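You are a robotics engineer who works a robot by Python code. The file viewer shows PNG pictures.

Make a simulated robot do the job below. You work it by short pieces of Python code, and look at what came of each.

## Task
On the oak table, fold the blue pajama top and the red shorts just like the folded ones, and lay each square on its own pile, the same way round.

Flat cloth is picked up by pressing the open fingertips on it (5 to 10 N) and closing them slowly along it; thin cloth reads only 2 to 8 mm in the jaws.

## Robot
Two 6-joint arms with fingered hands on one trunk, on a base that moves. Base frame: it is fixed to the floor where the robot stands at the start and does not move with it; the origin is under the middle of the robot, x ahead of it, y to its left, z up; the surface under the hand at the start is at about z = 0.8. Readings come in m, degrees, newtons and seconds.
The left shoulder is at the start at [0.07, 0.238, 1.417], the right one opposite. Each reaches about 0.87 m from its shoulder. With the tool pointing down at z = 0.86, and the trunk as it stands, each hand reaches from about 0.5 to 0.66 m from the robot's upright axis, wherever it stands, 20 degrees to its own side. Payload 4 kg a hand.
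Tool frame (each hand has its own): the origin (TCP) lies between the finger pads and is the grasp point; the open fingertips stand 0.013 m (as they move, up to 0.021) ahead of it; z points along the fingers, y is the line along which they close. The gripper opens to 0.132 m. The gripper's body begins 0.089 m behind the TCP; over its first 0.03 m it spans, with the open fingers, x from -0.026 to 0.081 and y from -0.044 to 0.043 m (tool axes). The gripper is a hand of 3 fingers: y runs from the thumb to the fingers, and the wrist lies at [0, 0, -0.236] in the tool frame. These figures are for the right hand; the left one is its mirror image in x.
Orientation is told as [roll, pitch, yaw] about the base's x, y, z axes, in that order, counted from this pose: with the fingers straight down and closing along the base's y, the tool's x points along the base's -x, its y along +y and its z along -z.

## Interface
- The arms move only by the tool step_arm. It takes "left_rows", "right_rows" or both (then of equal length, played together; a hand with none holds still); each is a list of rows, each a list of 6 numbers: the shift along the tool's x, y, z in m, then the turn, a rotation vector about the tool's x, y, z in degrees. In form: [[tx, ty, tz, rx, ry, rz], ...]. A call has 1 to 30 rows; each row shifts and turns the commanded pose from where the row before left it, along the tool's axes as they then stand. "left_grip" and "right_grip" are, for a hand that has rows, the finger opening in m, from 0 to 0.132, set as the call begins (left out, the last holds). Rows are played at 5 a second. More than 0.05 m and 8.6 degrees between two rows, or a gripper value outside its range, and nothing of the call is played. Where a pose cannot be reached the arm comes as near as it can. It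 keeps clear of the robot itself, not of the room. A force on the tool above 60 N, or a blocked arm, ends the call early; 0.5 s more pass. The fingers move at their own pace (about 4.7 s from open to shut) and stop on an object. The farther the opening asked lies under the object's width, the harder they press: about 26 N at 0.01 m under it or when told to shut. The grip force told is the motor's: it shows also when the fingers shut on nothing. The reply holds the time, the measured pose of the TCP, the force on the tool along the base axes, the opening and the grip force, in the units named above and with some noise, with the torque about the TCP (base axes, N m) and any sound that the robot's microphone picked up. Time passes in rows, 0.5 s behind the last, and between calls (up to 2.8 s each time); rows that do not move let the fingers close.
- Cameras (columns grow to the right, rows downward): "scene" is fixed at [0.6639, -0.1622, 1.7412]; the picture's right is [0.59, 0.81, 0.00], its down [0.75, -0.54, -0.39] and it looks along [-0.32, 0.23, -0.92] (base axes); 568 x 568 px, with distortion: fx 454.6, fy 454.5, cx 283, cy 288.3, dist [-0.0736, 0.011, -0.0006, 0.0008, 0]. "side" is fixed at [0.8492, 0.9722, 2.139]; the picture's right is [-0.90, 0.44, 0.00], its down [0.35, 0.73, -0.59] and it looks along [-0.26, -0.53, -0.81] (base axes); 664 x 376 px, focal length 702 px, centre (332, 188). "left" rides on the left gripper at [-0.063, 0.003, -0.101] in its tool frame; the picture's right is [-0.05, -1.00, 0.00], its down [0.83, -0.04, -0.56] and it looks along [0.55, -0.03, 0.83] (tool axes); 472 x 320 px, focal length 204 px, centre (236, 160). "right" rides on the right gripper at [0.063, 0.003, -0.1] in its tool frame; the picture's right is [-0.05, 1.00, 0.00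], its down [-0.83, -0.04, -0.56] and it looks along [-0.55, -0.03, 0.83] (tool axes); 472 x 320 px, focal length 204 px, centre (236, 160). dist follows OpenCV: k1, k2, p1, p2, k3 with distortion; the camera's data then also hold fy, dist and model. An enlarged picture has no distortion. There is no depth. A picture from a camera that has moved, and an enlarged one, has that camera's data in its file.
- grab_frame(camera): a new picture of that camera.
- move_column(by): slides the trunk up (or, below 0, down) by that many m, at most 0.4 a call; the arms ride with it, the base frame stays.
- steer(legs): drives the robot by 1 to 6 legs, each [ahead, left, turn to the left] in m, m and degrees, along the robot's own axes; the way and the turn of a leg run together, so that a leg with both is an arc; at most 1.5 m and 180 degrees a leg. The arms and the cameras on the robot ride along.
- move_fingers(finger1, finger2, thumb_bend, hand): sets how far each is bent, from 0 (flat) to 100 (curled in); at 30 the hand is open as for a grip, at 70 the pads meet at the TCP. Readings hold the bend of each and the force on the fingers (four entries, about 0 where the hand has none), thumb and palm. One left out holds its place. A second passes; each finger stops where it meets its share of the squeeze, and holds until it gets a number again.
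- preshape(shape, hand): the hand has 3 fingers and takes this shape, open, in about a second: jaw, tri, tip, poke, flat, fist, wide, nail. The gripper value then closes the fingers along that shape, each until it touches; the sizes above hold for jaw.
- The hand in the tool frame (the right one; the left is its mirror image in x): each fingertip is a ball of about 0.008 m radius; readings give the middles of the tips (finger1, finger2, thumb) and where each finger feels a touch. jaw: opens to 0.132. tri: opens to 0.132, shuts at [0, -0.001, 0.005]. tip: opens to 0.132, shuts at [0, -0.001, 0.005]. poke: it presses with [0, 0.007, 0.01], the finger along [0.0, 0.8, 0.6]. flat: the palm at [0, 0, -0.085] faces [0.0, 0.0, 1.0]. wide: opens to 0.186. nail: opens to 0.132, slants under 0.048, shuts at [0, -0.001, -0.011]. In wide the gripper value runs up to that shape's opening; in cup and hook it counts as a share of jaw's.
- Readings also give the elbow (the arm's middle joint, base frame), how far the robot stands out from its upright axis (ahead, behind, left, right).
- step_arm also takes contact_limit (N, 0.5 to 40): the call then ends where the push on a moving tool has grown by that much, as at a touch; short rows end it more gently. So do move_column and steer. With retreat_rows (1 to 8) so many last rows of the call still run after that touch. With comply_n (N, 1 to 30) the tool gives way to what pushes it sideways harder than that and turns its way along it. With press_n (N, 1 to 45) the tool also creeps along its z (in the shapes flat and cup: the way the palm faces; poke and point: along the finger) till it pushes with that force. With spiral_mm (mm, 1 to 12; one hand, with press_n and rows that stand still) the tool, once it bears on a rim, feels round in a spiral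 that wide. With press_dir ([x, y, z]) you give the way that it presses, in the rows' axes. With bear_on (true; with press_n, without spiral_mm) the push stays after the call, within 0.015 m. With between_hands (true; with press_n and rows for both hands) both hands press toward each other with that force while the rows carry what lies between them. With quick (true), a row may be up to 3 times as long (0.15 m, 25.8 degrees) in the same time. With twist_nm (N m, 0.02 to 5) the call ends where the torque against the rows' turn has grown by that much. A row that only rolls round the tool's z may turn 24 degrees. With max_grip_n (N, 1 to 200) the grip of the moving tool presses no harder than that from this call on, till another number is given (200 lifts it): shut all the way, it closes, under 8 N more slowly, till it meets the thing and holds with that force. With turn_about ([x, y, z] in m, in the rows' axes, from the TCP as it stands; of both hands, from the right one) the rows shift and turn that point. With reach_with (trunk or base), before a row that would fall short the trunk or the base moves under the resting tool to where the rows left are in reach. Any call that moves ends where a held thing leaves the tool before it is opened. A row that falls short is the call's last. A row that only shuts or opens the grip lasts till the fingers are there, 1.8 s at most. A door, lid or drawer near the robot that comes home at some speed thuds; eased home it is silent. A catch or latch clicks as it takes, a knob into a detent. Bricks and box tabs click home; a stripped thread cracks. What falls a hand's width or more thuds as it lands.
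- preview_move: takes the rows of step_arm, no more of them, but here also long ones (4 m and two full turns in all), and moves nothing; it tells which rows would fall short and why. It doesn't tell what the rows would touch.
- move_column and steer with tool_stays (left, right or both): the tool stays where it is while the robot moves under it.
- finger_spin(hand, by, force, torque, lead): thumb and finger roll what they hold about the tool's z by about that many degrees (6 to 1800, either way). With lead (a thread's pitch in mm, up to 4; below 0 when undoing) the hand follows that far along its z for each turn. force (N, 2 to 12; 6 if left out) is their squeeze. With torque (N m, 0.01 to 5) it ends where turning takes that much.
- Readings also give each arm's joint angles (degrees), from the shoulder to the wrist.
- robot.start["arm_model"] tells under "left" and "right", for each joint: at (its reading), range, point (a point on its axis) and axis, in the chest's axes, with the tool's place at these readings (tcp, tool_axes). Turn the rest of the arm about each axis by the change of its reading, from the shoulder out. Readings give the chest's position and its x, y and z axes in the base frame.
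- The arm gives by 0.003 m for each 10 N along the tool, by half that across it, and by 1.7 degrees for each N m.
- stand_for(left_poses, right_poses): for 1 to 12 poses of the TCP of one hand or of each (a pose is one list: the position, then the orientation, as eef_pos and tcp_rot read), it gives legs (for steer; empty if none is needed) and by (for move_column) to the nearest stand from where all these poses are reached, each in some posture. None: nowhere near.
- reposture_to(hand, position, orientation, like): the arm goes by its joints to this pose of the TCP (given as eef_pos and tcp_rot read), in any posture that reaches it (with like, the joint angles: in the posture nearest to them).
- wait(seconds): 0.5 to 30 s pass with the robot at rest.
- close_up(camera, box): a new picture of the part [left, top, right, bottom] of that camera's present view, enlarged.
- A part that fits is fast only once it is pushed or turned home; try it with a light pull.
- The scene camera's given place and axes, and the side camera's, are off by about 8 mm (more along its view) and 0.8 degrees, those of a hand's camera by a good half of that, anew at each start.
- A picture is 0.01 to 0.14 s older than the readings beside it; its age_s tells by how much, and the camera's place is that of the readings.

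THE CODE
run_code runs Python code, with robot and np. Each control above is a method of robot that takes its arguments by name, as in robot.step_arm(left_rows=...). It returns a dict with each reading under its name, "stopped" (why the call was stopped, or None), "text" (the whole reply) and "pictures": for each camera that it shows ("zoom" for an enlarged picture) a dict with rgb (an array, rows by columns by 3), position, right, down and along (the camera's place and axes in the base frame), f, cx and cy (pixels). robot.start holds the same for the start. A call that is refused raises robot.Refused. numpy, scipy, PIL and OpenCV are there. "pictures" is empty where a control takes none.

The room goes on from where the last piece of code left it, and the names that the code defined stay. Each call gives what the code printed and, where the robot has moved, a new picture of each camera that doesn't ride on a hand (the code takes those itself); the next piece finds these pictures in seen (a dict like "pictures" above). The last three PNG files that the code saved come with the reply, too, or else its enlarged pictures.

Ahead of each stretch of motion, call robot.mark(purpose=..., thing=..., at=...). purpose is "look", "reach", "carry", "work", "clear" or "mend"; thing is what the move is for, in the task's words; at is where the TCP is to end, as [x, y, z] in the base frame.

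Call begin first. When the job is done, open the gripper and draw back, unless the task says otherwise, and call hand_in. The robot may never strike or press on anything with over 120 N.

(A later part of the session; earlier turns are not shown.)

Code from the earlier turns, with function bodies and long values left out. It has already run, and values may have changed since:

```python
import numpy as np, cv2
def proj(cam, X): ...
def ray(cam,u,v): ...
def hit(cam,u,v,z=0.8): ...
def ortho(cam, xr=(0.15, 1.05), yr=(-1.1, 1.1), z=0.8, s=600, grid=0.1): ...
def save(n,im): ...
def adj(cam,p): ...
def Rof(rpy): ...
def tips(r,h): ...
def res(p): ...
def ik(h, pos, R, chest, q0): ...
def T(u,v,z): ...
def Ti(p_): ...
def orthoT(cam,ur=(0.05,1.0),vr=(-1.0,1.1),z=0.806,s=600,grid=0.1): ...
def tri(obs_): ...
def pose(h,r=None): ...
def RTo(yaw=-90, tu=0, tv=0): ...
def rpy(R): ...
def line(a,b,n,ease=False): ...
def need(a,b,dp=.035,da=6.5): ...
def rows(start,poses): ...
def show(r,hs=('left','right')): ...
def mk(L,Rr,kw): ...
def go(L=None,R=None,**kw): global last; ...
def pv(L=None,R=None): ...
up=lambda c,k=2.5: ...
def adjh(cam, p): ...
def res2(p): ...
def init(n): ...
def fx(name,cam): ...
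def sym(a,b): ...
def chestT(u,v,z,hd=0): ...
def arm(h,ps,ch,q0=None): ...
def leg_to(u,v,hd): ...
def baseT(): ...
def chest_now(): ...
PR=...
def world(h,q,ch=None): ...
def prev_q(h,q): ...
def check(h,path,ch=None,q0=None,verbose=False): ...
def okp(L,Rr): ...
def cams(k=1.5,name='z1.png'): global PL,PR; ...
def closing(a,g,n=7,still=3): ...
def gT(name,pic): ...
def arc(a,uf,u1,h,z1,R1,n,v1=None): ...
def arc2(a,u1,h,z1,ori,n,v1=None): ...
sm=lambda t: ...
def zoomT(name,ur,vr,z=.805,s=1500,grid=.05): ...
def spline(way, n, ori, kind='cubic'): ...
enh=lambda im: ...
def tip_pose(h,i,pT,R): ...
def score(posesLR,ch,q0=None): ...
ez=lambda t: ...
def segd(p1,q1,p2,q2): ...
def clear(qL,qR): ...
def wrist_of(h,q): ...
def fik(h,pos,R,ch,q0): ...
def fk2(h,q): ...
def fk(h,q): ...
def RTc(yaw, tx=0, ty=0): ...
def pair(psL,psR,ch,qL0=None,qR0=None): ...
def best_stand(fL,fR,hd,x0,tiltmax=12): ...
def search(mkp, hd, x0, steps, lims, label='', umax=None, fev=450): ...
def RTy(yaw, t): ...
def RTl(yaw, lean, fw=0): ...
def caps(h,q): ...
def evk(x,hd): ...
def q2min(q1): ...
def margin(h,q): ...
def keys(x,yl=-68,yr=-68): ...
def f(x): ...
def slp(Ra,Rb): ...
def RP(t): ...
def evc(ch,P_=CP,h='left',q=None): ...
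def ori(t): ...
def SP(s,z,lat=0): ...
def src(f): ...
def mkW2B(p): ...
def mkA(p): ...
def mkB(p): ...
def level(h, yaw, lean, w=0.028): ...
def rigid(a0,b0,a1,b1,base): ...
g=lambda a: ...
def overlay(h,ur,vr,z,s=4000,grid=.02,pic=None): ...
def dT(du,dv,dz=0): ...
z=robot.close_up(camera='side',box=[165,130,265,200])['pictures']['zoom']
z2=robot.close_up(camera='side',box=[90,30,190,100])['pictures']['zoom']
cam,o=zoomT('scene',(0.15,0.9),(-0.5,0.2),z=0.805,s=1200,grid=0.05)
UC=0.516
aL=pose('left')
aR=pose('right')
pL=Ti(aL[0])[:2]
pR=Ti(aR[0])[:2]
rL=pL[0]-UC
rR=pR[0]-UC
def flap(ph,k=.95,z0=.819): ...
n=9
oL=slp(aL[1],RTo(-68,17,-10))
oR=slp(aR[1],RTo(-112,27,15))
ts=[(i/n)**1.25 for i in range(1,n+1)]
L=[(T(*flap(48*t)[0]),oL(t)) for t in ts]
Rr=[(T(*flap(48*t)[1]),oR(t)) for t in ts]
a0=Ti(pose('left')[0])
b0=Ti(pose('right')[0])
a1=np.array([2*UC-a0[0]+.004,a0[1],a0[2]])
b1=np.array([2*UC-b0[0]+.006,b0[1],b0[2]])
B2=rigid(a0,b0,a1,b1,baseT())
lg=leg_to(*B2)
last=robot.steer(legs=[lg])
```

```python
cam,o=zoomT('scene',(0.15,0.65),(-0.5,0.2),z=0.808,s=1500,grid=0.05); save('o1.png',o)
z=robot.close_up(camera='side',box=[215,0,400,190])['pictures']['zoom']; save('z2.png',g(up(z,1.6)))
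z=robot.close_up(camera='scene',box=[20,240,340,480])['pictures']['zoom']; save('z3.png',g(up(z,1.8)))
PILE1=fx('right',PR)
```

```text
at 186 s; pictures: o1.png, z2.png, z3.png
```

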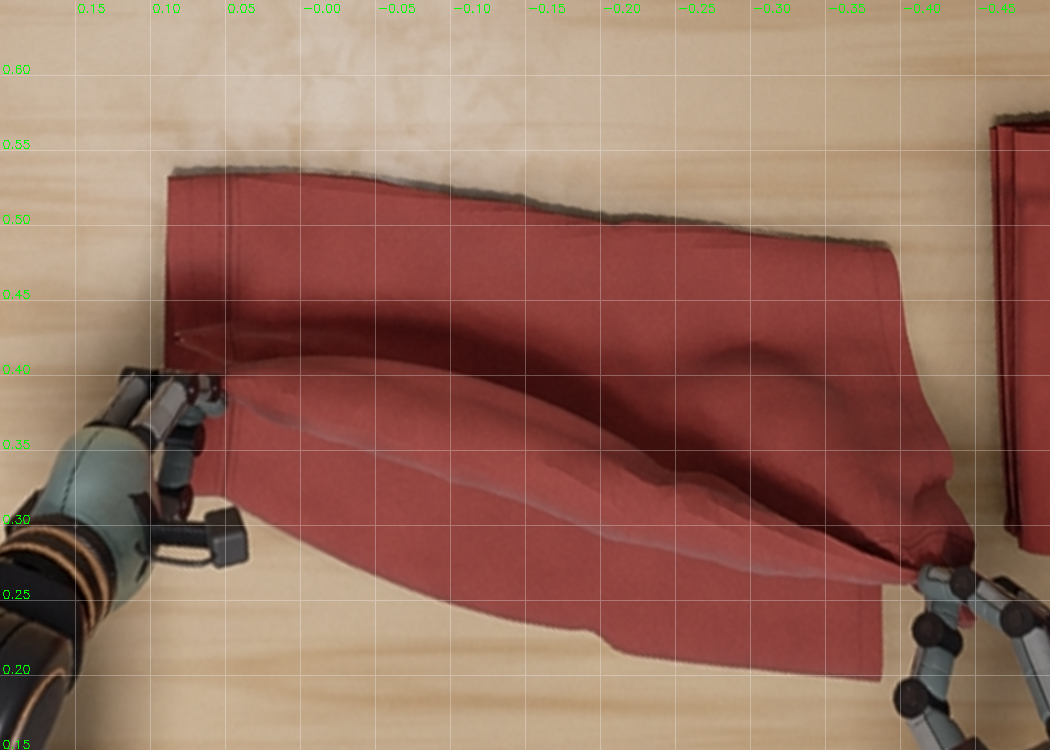

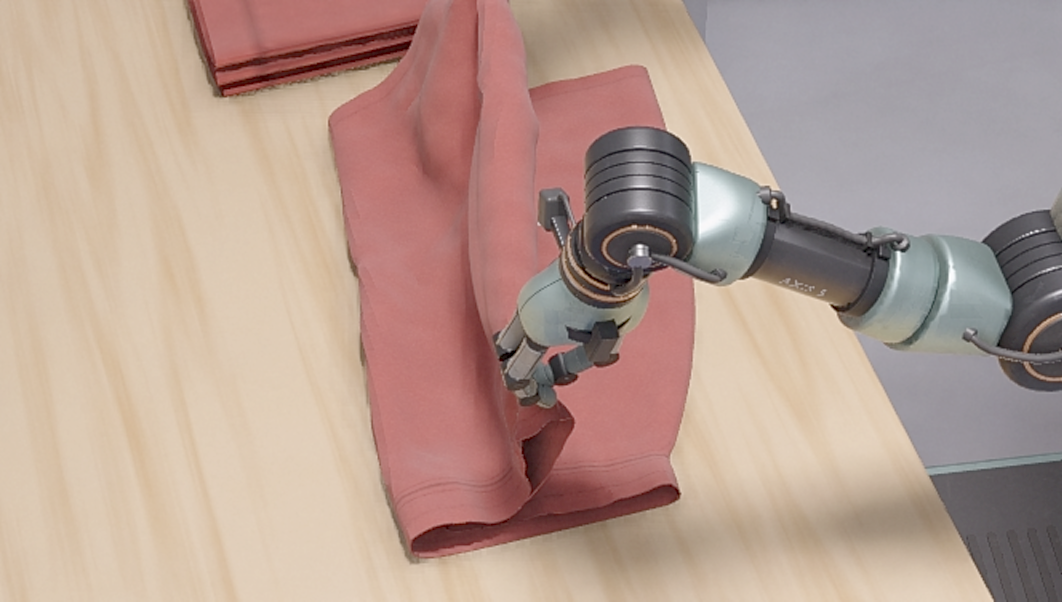

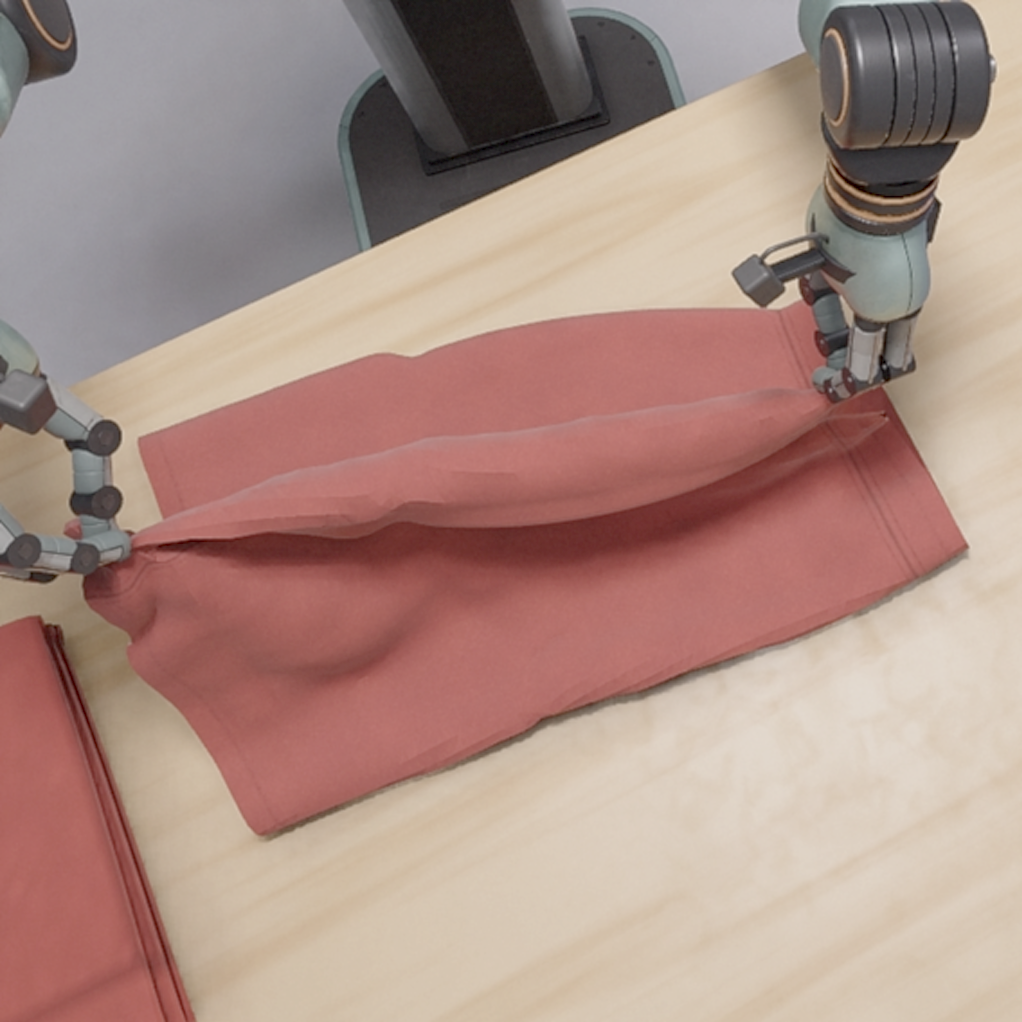

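```python
aL=pose('left');aR=pose('right'); a0=Ti(aL[0]); b0=Ti(aR[0])
def arcdown(p0,p1,c_u,n,z0=.812):
    r0=np.hypot(p0[0]-c_u,p0[2]-z0); f0=np.arctan2(p0[2]-z0,p0[0]-c_u)
    r1=np.hypot(p1[0]-c_u,p1[2]-z0); f1=np.arctan2(p1[2]-z0,p1[0]-c_u)
    o=[]
    for i in range(1,n+1):
        t=1-(1-i/n)**1.3; r=r0+(r1-r0)*t; f=f0+(f1-f0)*t
        o.append((c_u+r*np.cos(f),p0[1]+(p1[1]-p0[1])*t,z0+r*np.sin(f)))
    return o
n=10; oL=slp(aL[1],RTo(-125,8,-5)); oR=slp(aR[1],RTo(-60,10,5))
L=[(T(*p),oL((i+1)/n)) for i,p in enumerate(arcdown(a0,(0.366,0.054,0.834),UC,n))]
Rr=[(T(*p),oR((i+1)/n)) for i,p in enumerate(arcdown(b0,(0.248,-0.351,0.832),UC,n))]
check('left',L);check('right',Rr)
robot.mark(purpose='work',thing='red shorts',at=Rr[-1][0].tolist())
if okp(L,Rr):
    go(L,Rr); cams()
    cam,o=zoomT('scene',(0.15,0.65),(-0.5,0.2),z=0.808,s=1500,grid=0.05); save('o1.png',o)
    z=robot.close_up(camera='side',box=[215,0,400,190])['pictures']['zoom']; save('z2.png',g(up(z,1.6)))
```

```text
left margin (5.4, 9, 2) bad [] end [ 13.  -4.   0.  95.   0. -99. -25.]
right margin (9.3, 0, 6) bad [] end [   4.    1.    0.  106.    8. -101.  -37.]
every row is in reach
t 189.6 stopped None base [-0.1861, -0.0359, -17.3] chest [-0.1833, -0.0354, 1.3015]
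left T [0.3648 0.0549 0.8351] rpy [9.4, 0.4, -133.1] F [-1.8, -0.7, -0.1] w 0.0 gf 25.8 q [13.0, -3.5, 0.0, 95.6, 0.2, -99.9, -25.0] ff [0.1, 0.1, 0.0, 0.0, 0.0, 0.0]
right T [ 0.2455 -0.349   0.8335] rpy [11.2, -0.6, -68.4] F [0.8, 1.8, -0.3] w 0.0 gf 25.6 q [3.7, 1.0, 0.0, 106.8, 7.7, -101.2, -37.1] ff [0.0, 0.1, 0.0, 0.0, 0.0, 0.0]
at 190 s; pictures: scene, side, z1.png, o1.png, z2.png
```

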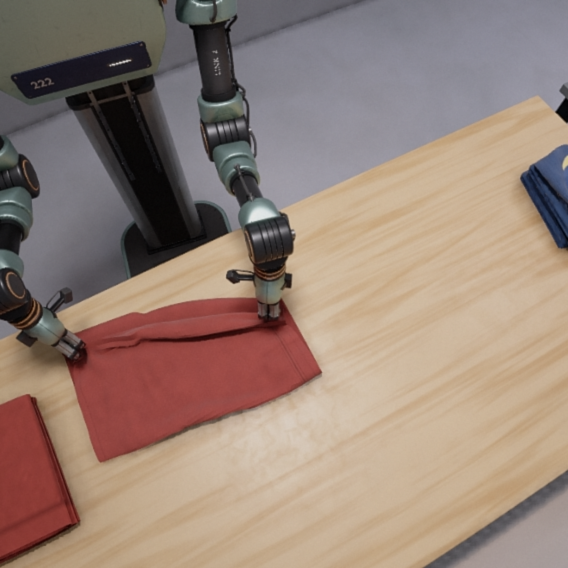

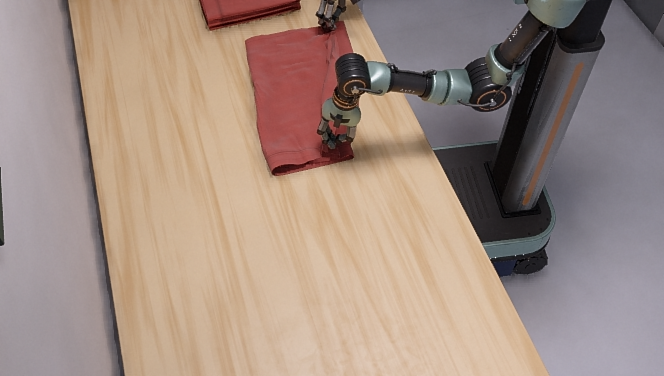

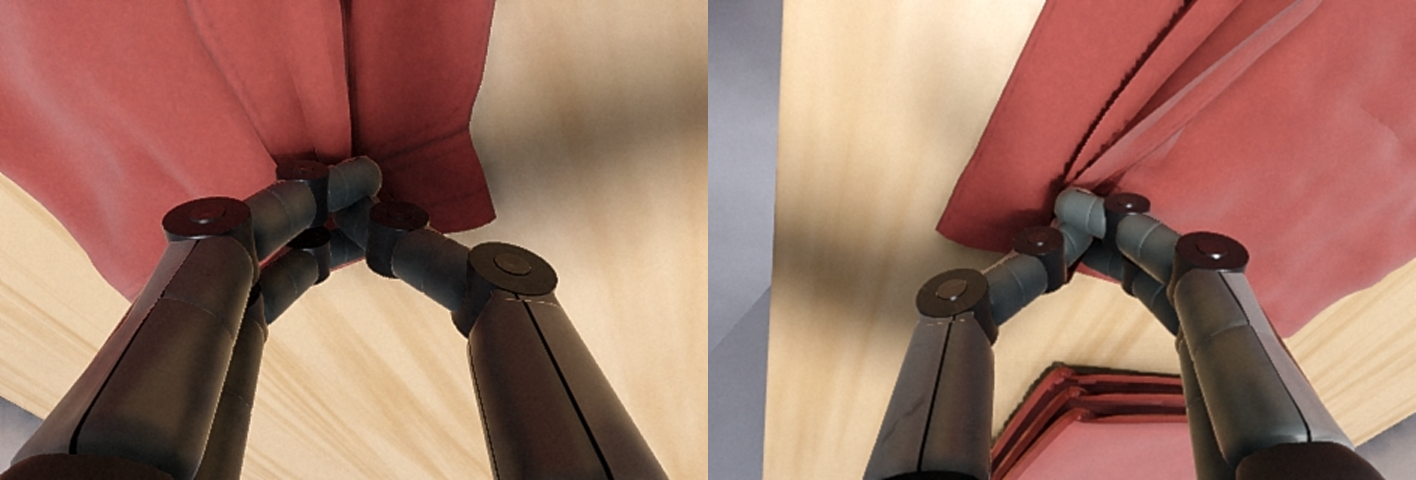

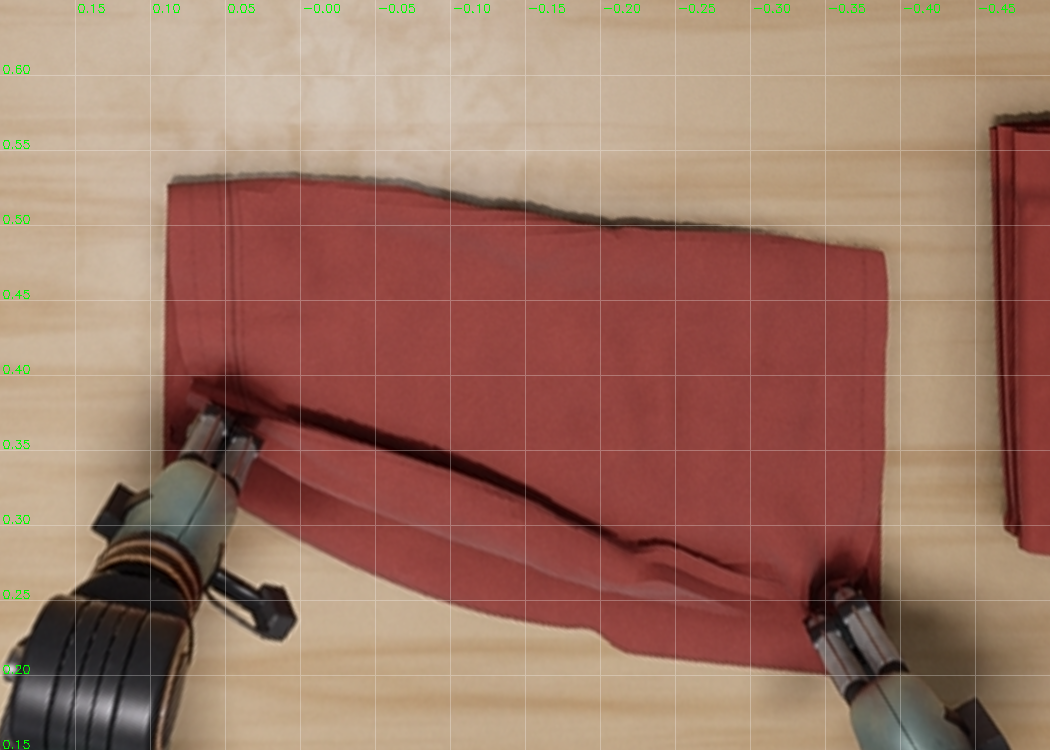

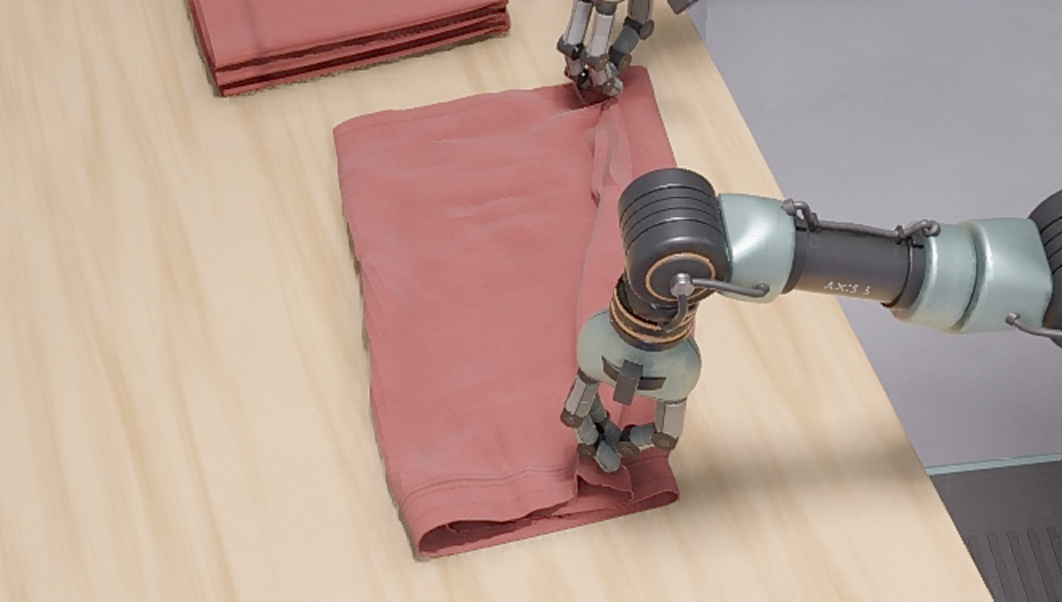

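```python
aL=pose('left');aR=pose('right')
L=line(aL,(T(0.347,0.057,0.829),aL[1]),3); Rr=line(aR,(T(0.240,-0.350,0.827),aR[1]),3)
robot.mark(purpose='work',thing='red shorts',at=L[-1][0].tolist())
go(L,Rr)
aL=pose('left');aR=pose('right')
robot.mark(purpose='clear',thing='red shorts',at=(aL[0]+[0,0,.004]).tolist())
go(line(aL,(aL[0]+[0,0,.004],aL[1]),6),line(aR,(aR[0]+[0,0,.004],aR[1]),6),left_grip=0.035,right_grip=0.035)
cams()
cam,o=zoomT('scene',(0.15,0.65),(-0.5,0.2),z=0.808,s=1500,grid=0.05); save('o1.png',o)
z=robot.close_up(camera='side',box=[215,0,400,190])['pictures']['zoom']; save('z2.png',g(up(z,1.6)))
print([[Ti(t_).round(3).tolist() for t_ in tips(last,h)] for h in ['left','right']])
```

```text
t 190.7 stopped None base [-0.1861, -0.036, -17.3] chest [-0.1834, -0.0353, 1.3015]
left T [0.3475 0.0564 0.829 ] rpy [9.5, 0.4, -133.1] F [-1.1, -0.4, -0.2] w 0.0 gf 26.2 q [9.8, -3.9, 0.0, 98.7, -0.2, -99.6, -25.3] ff [0.0, 0.0, 0.0, 0.0, 0.0, 0.0]
right T [ 0.2407 -0.3503  0.8266] rpy [11.2, -0.6, -68.4] F [0.8, 1.2, -0.1] w 0.0 gf 26.1 q [2.7, 1.5, 0.0, 106.7, 8.1, -100.0, -37.1] ff [0.1, 0.0, 0.1, 0.1, 0.0, 0.0]
t 193.4 stopped None base [-0.1861, -0.0359, -17.3] chest [-0.1835, -0.0356, 1.3015]
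left T [0.3468 0.057  0.8333] rpy [9.4, 0.4, -133.1] F [-0.9, 0.3, 0.1] w 0.035 gf 0.1 q [9.9, -3.9, 0.0, 99.4, -0.2, -100.5, -25.3] ff [0.0, 0.0, 0.0, 0.0, 0.0, 0.0]
right T [ 0.2411 -0.3502  0.8307] rpy [11.2, -0.6, -68.3] F [-0.3, -0.1, -0.4] w 0.0356 gf 0.0 q [2.9, 1.3, 0.0, 107.2, 8.0, -100.8, -37.1] ff [0.0, 0.1, 0.0, 0.0, 0.0, 0.1]
[[[0.361, 0.033, 0.832], [0.375, 0.052, 0.832], [0.325, 0.071, 0.825]], [[0.258, -0.327, 0.831], [0.27, -0.349, 0.83], [0.219, -0.363, 0.822]]]
at 193 s; pictures: scene, side, z1.png, o1.png, z2.png
```

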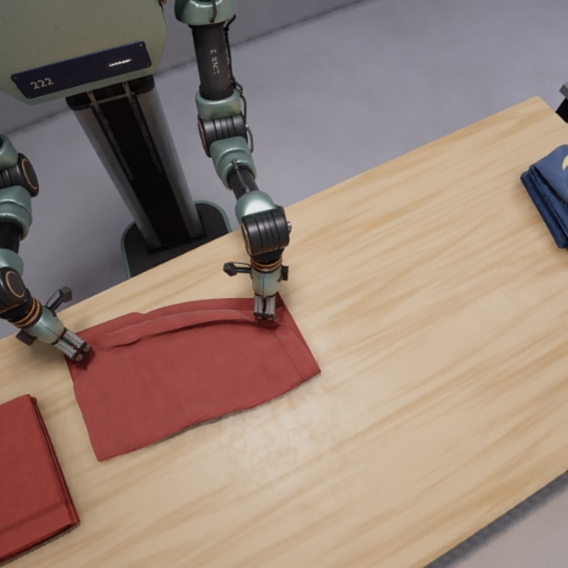

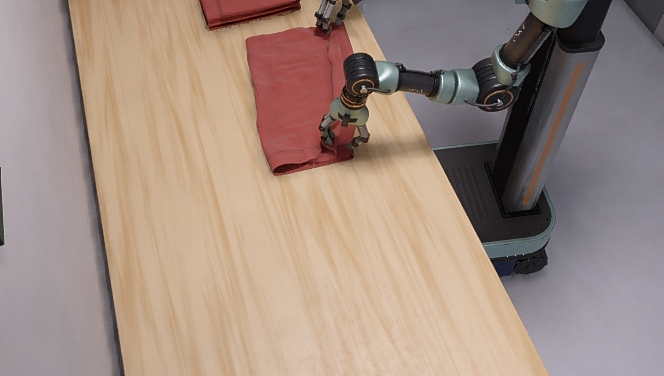

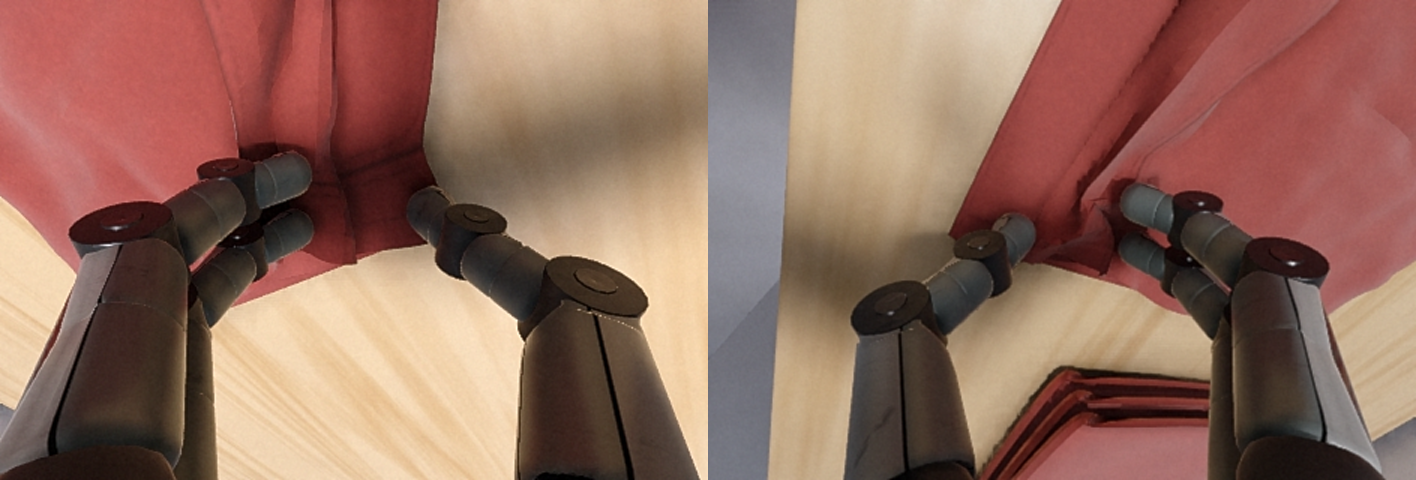

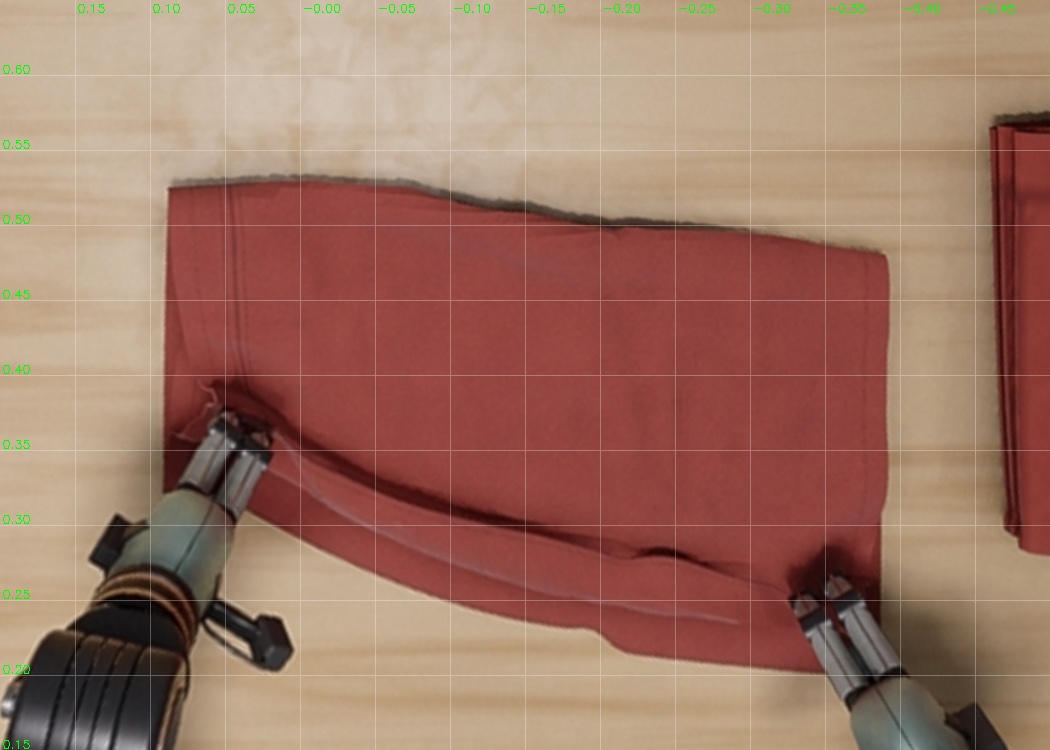

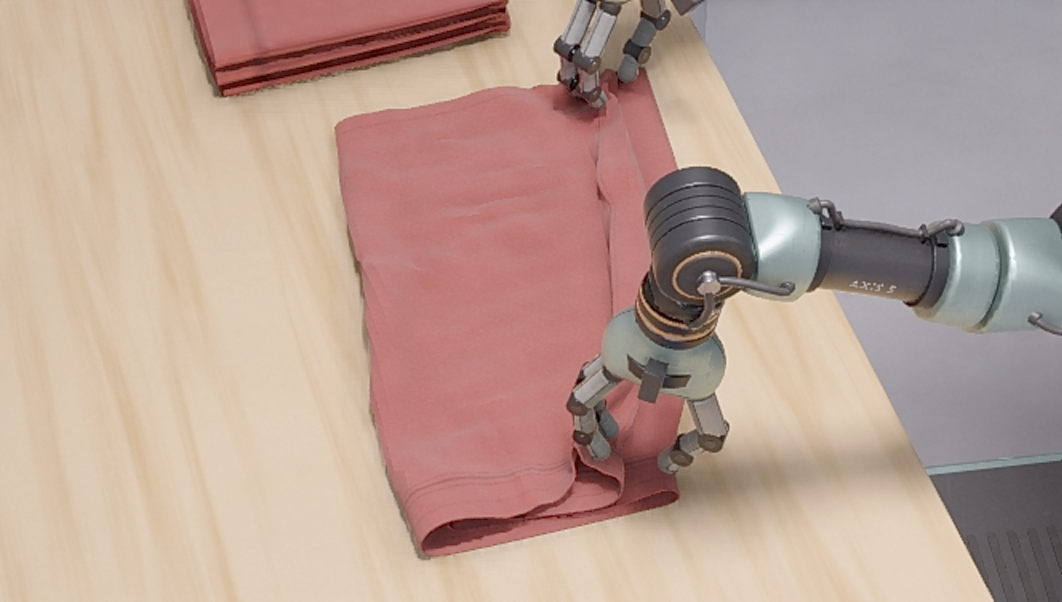

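```python
aL=pose('left');aR=pose('right'); a0=Ti(aL[0]); b0=Ti(aR[0])
OL=RTo(-115,0,0); OR=RTo(-68,0,0)
L=line(aL,(T(a0[0]-.008,a0[1],0.830),OL),2); Rr=line(aR,(T(b0[0]-.006,b0[1],0.827),OR),2)
L+=line(L[-1],(T(a0[0]-.065,a0[1]+.004,0.828),OL),5); Rr+=line(Rr[-1],(T(b0[0]-.062,b0[1]-.008,0.825),OR),5)
L+=line(L[-1],(T(a0[0]-.085,a0[1]+.000,0.855),RTo(-110,4,0)),2); Rr+=line(Rr[-1],(T(b0[0]-.078,b0[1]-.005,0.855),RTo(-70,5,0)),2)
check('left',L);check('right',Rr)
robot.mark(purpose='work',thing='red shorts',at=L[-1][0].tolist())
if okp(L,Rr):
    go(L,Rr); cams()
    cam,o=zoomT('scene',(0.15,0.65),(-0.5,0.2),z=0.808,s=1500,grid=0.05); save('o1.png',o)
    z=robot.close_up(camera='side',box=[215,0,400,190])['pictures']['zoom']; save('z2.png',g(up(z,1.6)))
```

```text
left margin (-4.9, 8, 2) bad [] end [   0.  -14.    0.  114.  -15. -110.  -17.]
right margin (4.1, 8, 6) bad [] end [  -6.    0.    0.  121.    1. -111.  -29.]
left hand would fall short: row 8, 9 (row 8: the arm would meet the robot's body; short by 0.009 m and 2.0 degrees; the last pose is in reach with the trunk moved by 0.15 m; with reach_with the robot looks for a place from which the rows are in reach)
at 193 s; pictures: scene, side
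```

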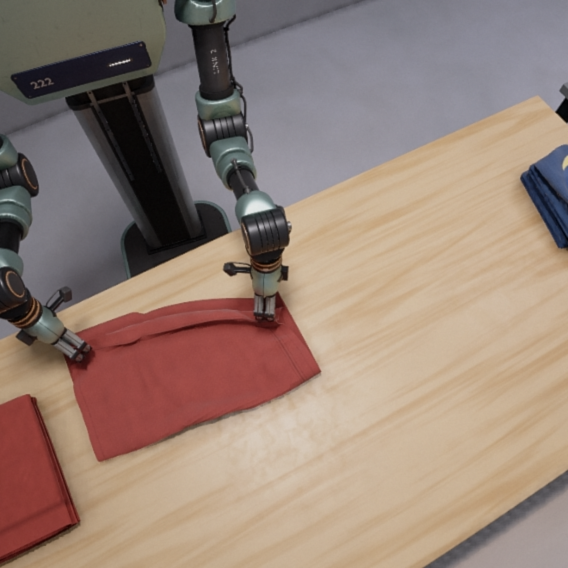

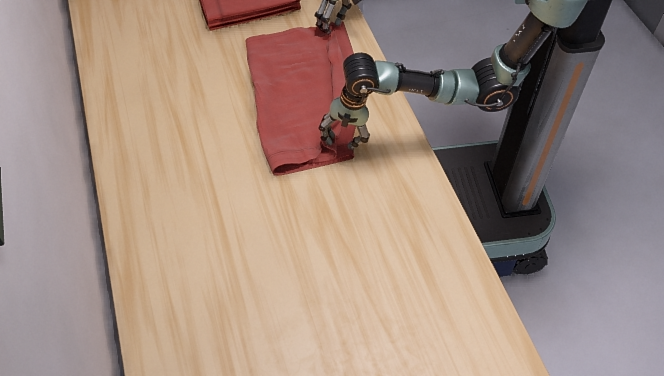

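```python
OL=level('left',-112,9,.035); OR=RTo(-68,1,0)
L=line(aL,(T(a0[0]-.008,a0[1],0.831),OL),2); Rr=line(aR,(T(b0[0]-.006,b0[1],0.827),OR),2)
L+=line(L[-1],(T(a0[0]-.065,a0[1]+.006,0.829),OL),5); Rr+=line(Rr[-1],(T(b0[0]-.062,b0[1]-.008,0.825),OR),5)
L+=line(L[-1],(T(a0[0]-.080,a0[1]+.012,0.857),RTo(-110,4,-10)),2); Rr+=line(Rr[-1],(T(b0[0]-.078,b0[1]-.005,0.855),RTo(-70,5,0)),2)
check('left',L);check('right',Rr)
if okp(L,Rr):
    go(L,Rr); cams()
    cam,o=zoomT('scene',(0.15,0.65),(-0.5,0.2),z=0.808,s=1500,grid=0.05); save('o1.png',o)
    z=robot.close_up(camera='side',box=[215,0,400,190])['pictures']['zoom']; save('z2.png',g(up(z,1.6)))
```

```text
left margin (5.6, 8, 6) bad [] end [  -0.    0.    0.  115.   10. -109.   -7.]
right margin (4.1, 8, 6) bad [] end [  -6.    0.    0.  121.    1. -111.  -29.]
every row is in reach
t 196.1 stopped None base [-0.1861, -0.036, -17.3] chest [-0.1843, -0.0353, 1.3015]
left T [0.2665 0.069  0.8564] rpy [7.4, -7.9, -118.6] F [-0.7, 0.1, -0.1] w 0.035 gf 0.0 q [-0.8, 0.2, 0.0, 116.2, 9.9, -109.2, -6.7] ff [0.0, 0.0, 0.1, 0.1, 0.0, 0.0]
right T [ 0.1628 -0.3554  0.8548] rpy [5.0, -1.9, -78.0] F [0.4, 0.6, -0.5] w 0.0354 gf 0.0 q [-6.2, 0.2, 0.0, 122.1, 1.0, -110.5, -29.2] ff [0.0, 0.0, 0.0, 0.0, 0.0, 0.0]
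at 196 s; pictures: scene, side, z1.png, o1.png, z2.png
```

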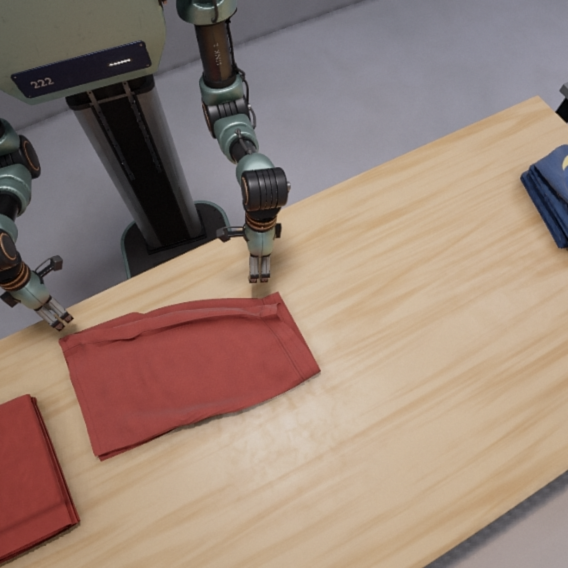

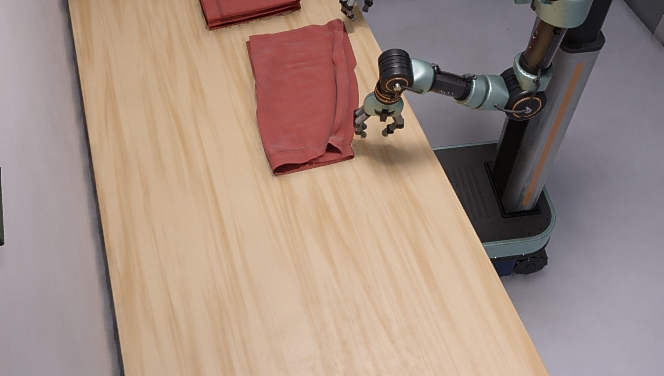

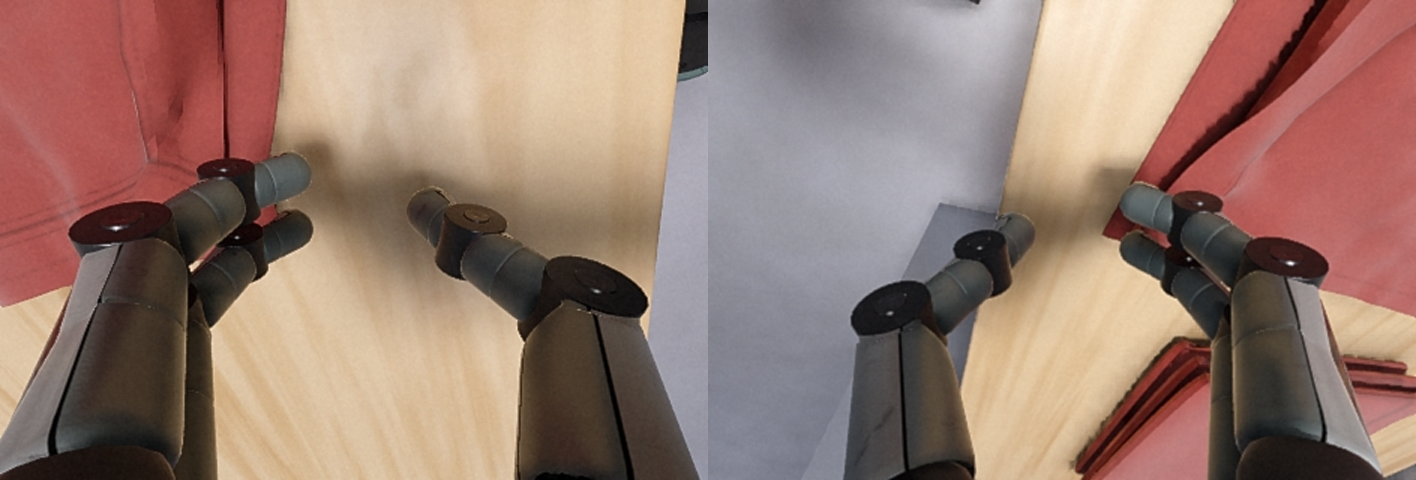

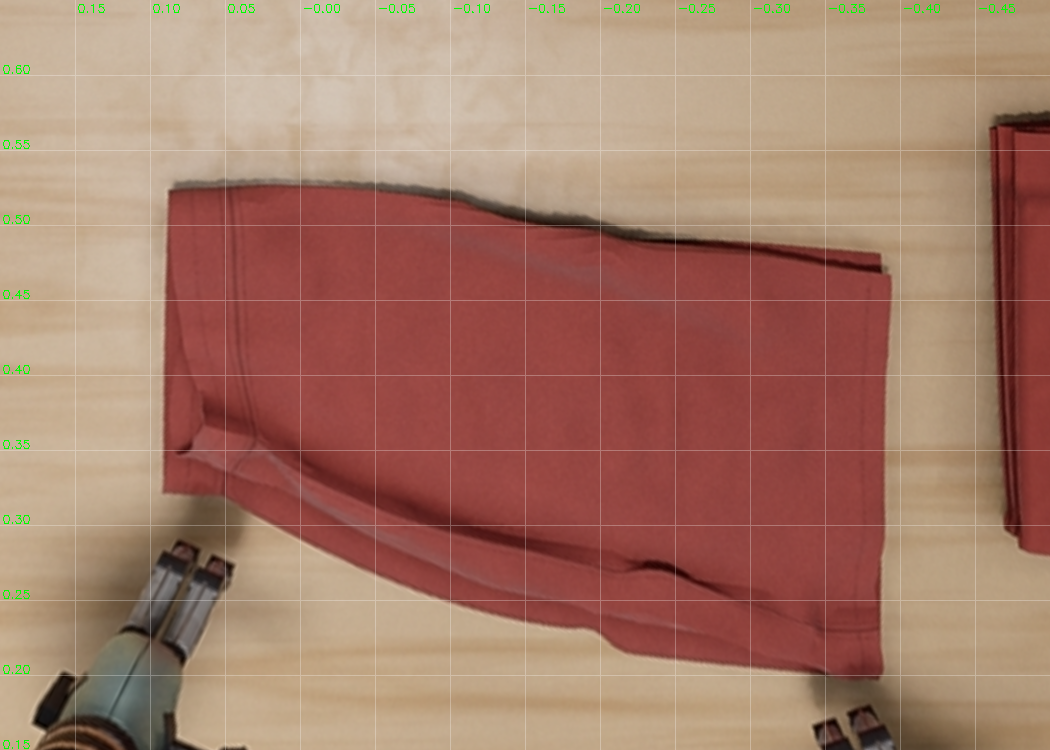

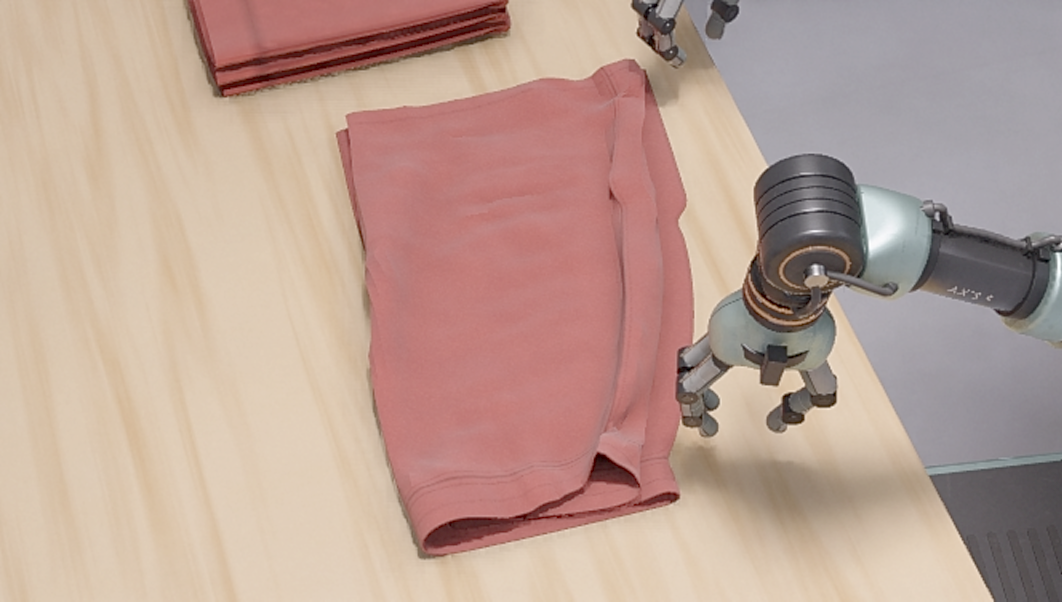

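```python
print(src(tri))
camS,oS=zoomT('scene',(0.17,0.45),(-0.42,0.12),z=0.825,s=2400,grid=0.02)
camD,oD=zoomT('side',(0.17,0.45),(-0.42,0.12),z=0.825,s=2400,grid=0.02)
save('o1.png',np.vstack([g(oS),g(oD)]))
```

```text
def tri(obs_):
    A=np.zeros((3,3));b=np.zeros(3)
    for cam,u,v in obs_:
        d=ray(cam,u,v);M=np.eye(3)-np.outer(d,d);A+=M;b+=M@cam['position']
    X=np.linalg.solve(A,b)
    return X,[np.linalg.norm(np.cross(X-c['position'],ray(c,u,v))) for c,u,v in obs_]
at 196 s; pictures: o1.png
```

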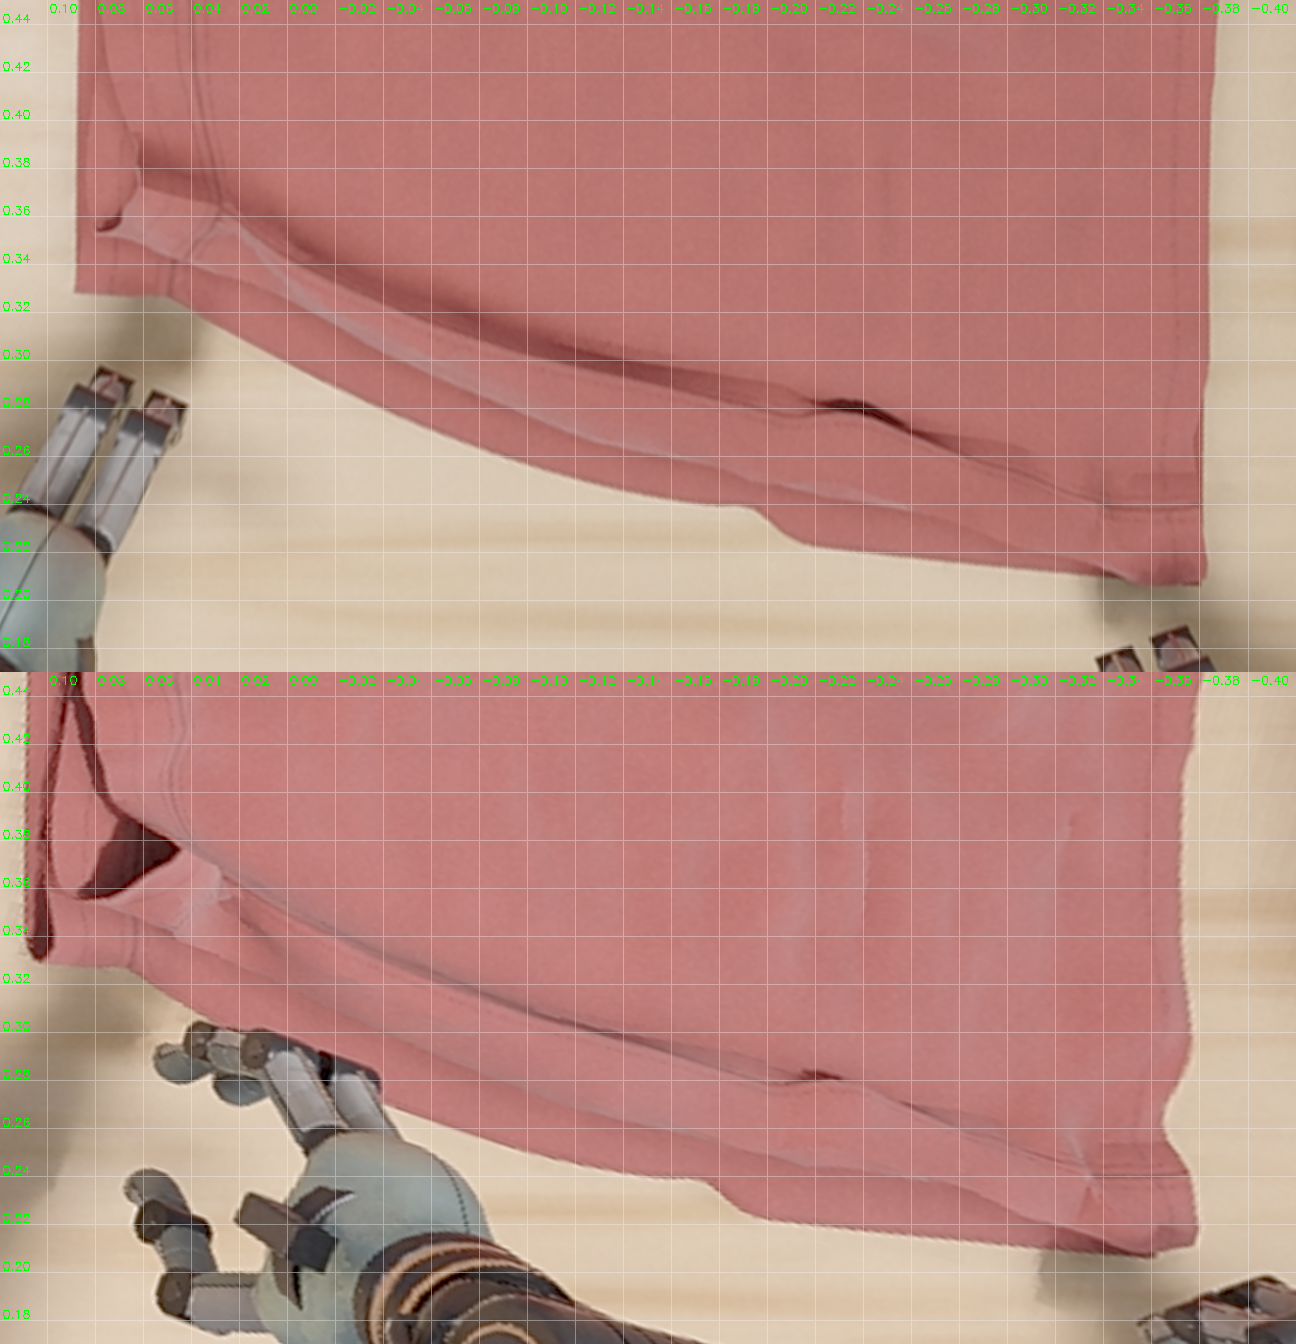

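```python
z=robot.close_up(camera='left',box=[20,0,230,140])['pictures']['zoom']; z2=robot.close_up(camera='right',box=[250,0,472,160])['pictures']['zoom']
save('z1.png',np.hstack([g(up(z,2)),g(up(z2,2))]))
z=robot.close_up(camera='side',box=[295,110,375,175])['pictures']['zoom']; z2=robot.close_up(camera='side',box=[300,10,380,80])['pictures']['zoom']
save('z2.png',np.hstack([g(up(z,1.4)),g(up(z2,1.4))]))
z=robot.close_up(camera='scene',box=[50,280,180,380])['pictures']['zoom']; z2=robot.close_up(camera='scene',box=[170,270,300,370])['pictures']['zoom']
save('z3.png',np.hstack([g(up(z,1.6)),g(up(z2,1.6))]))
```

```text
at 196 s; pictures: z1.png, z2.png, z3.png
```

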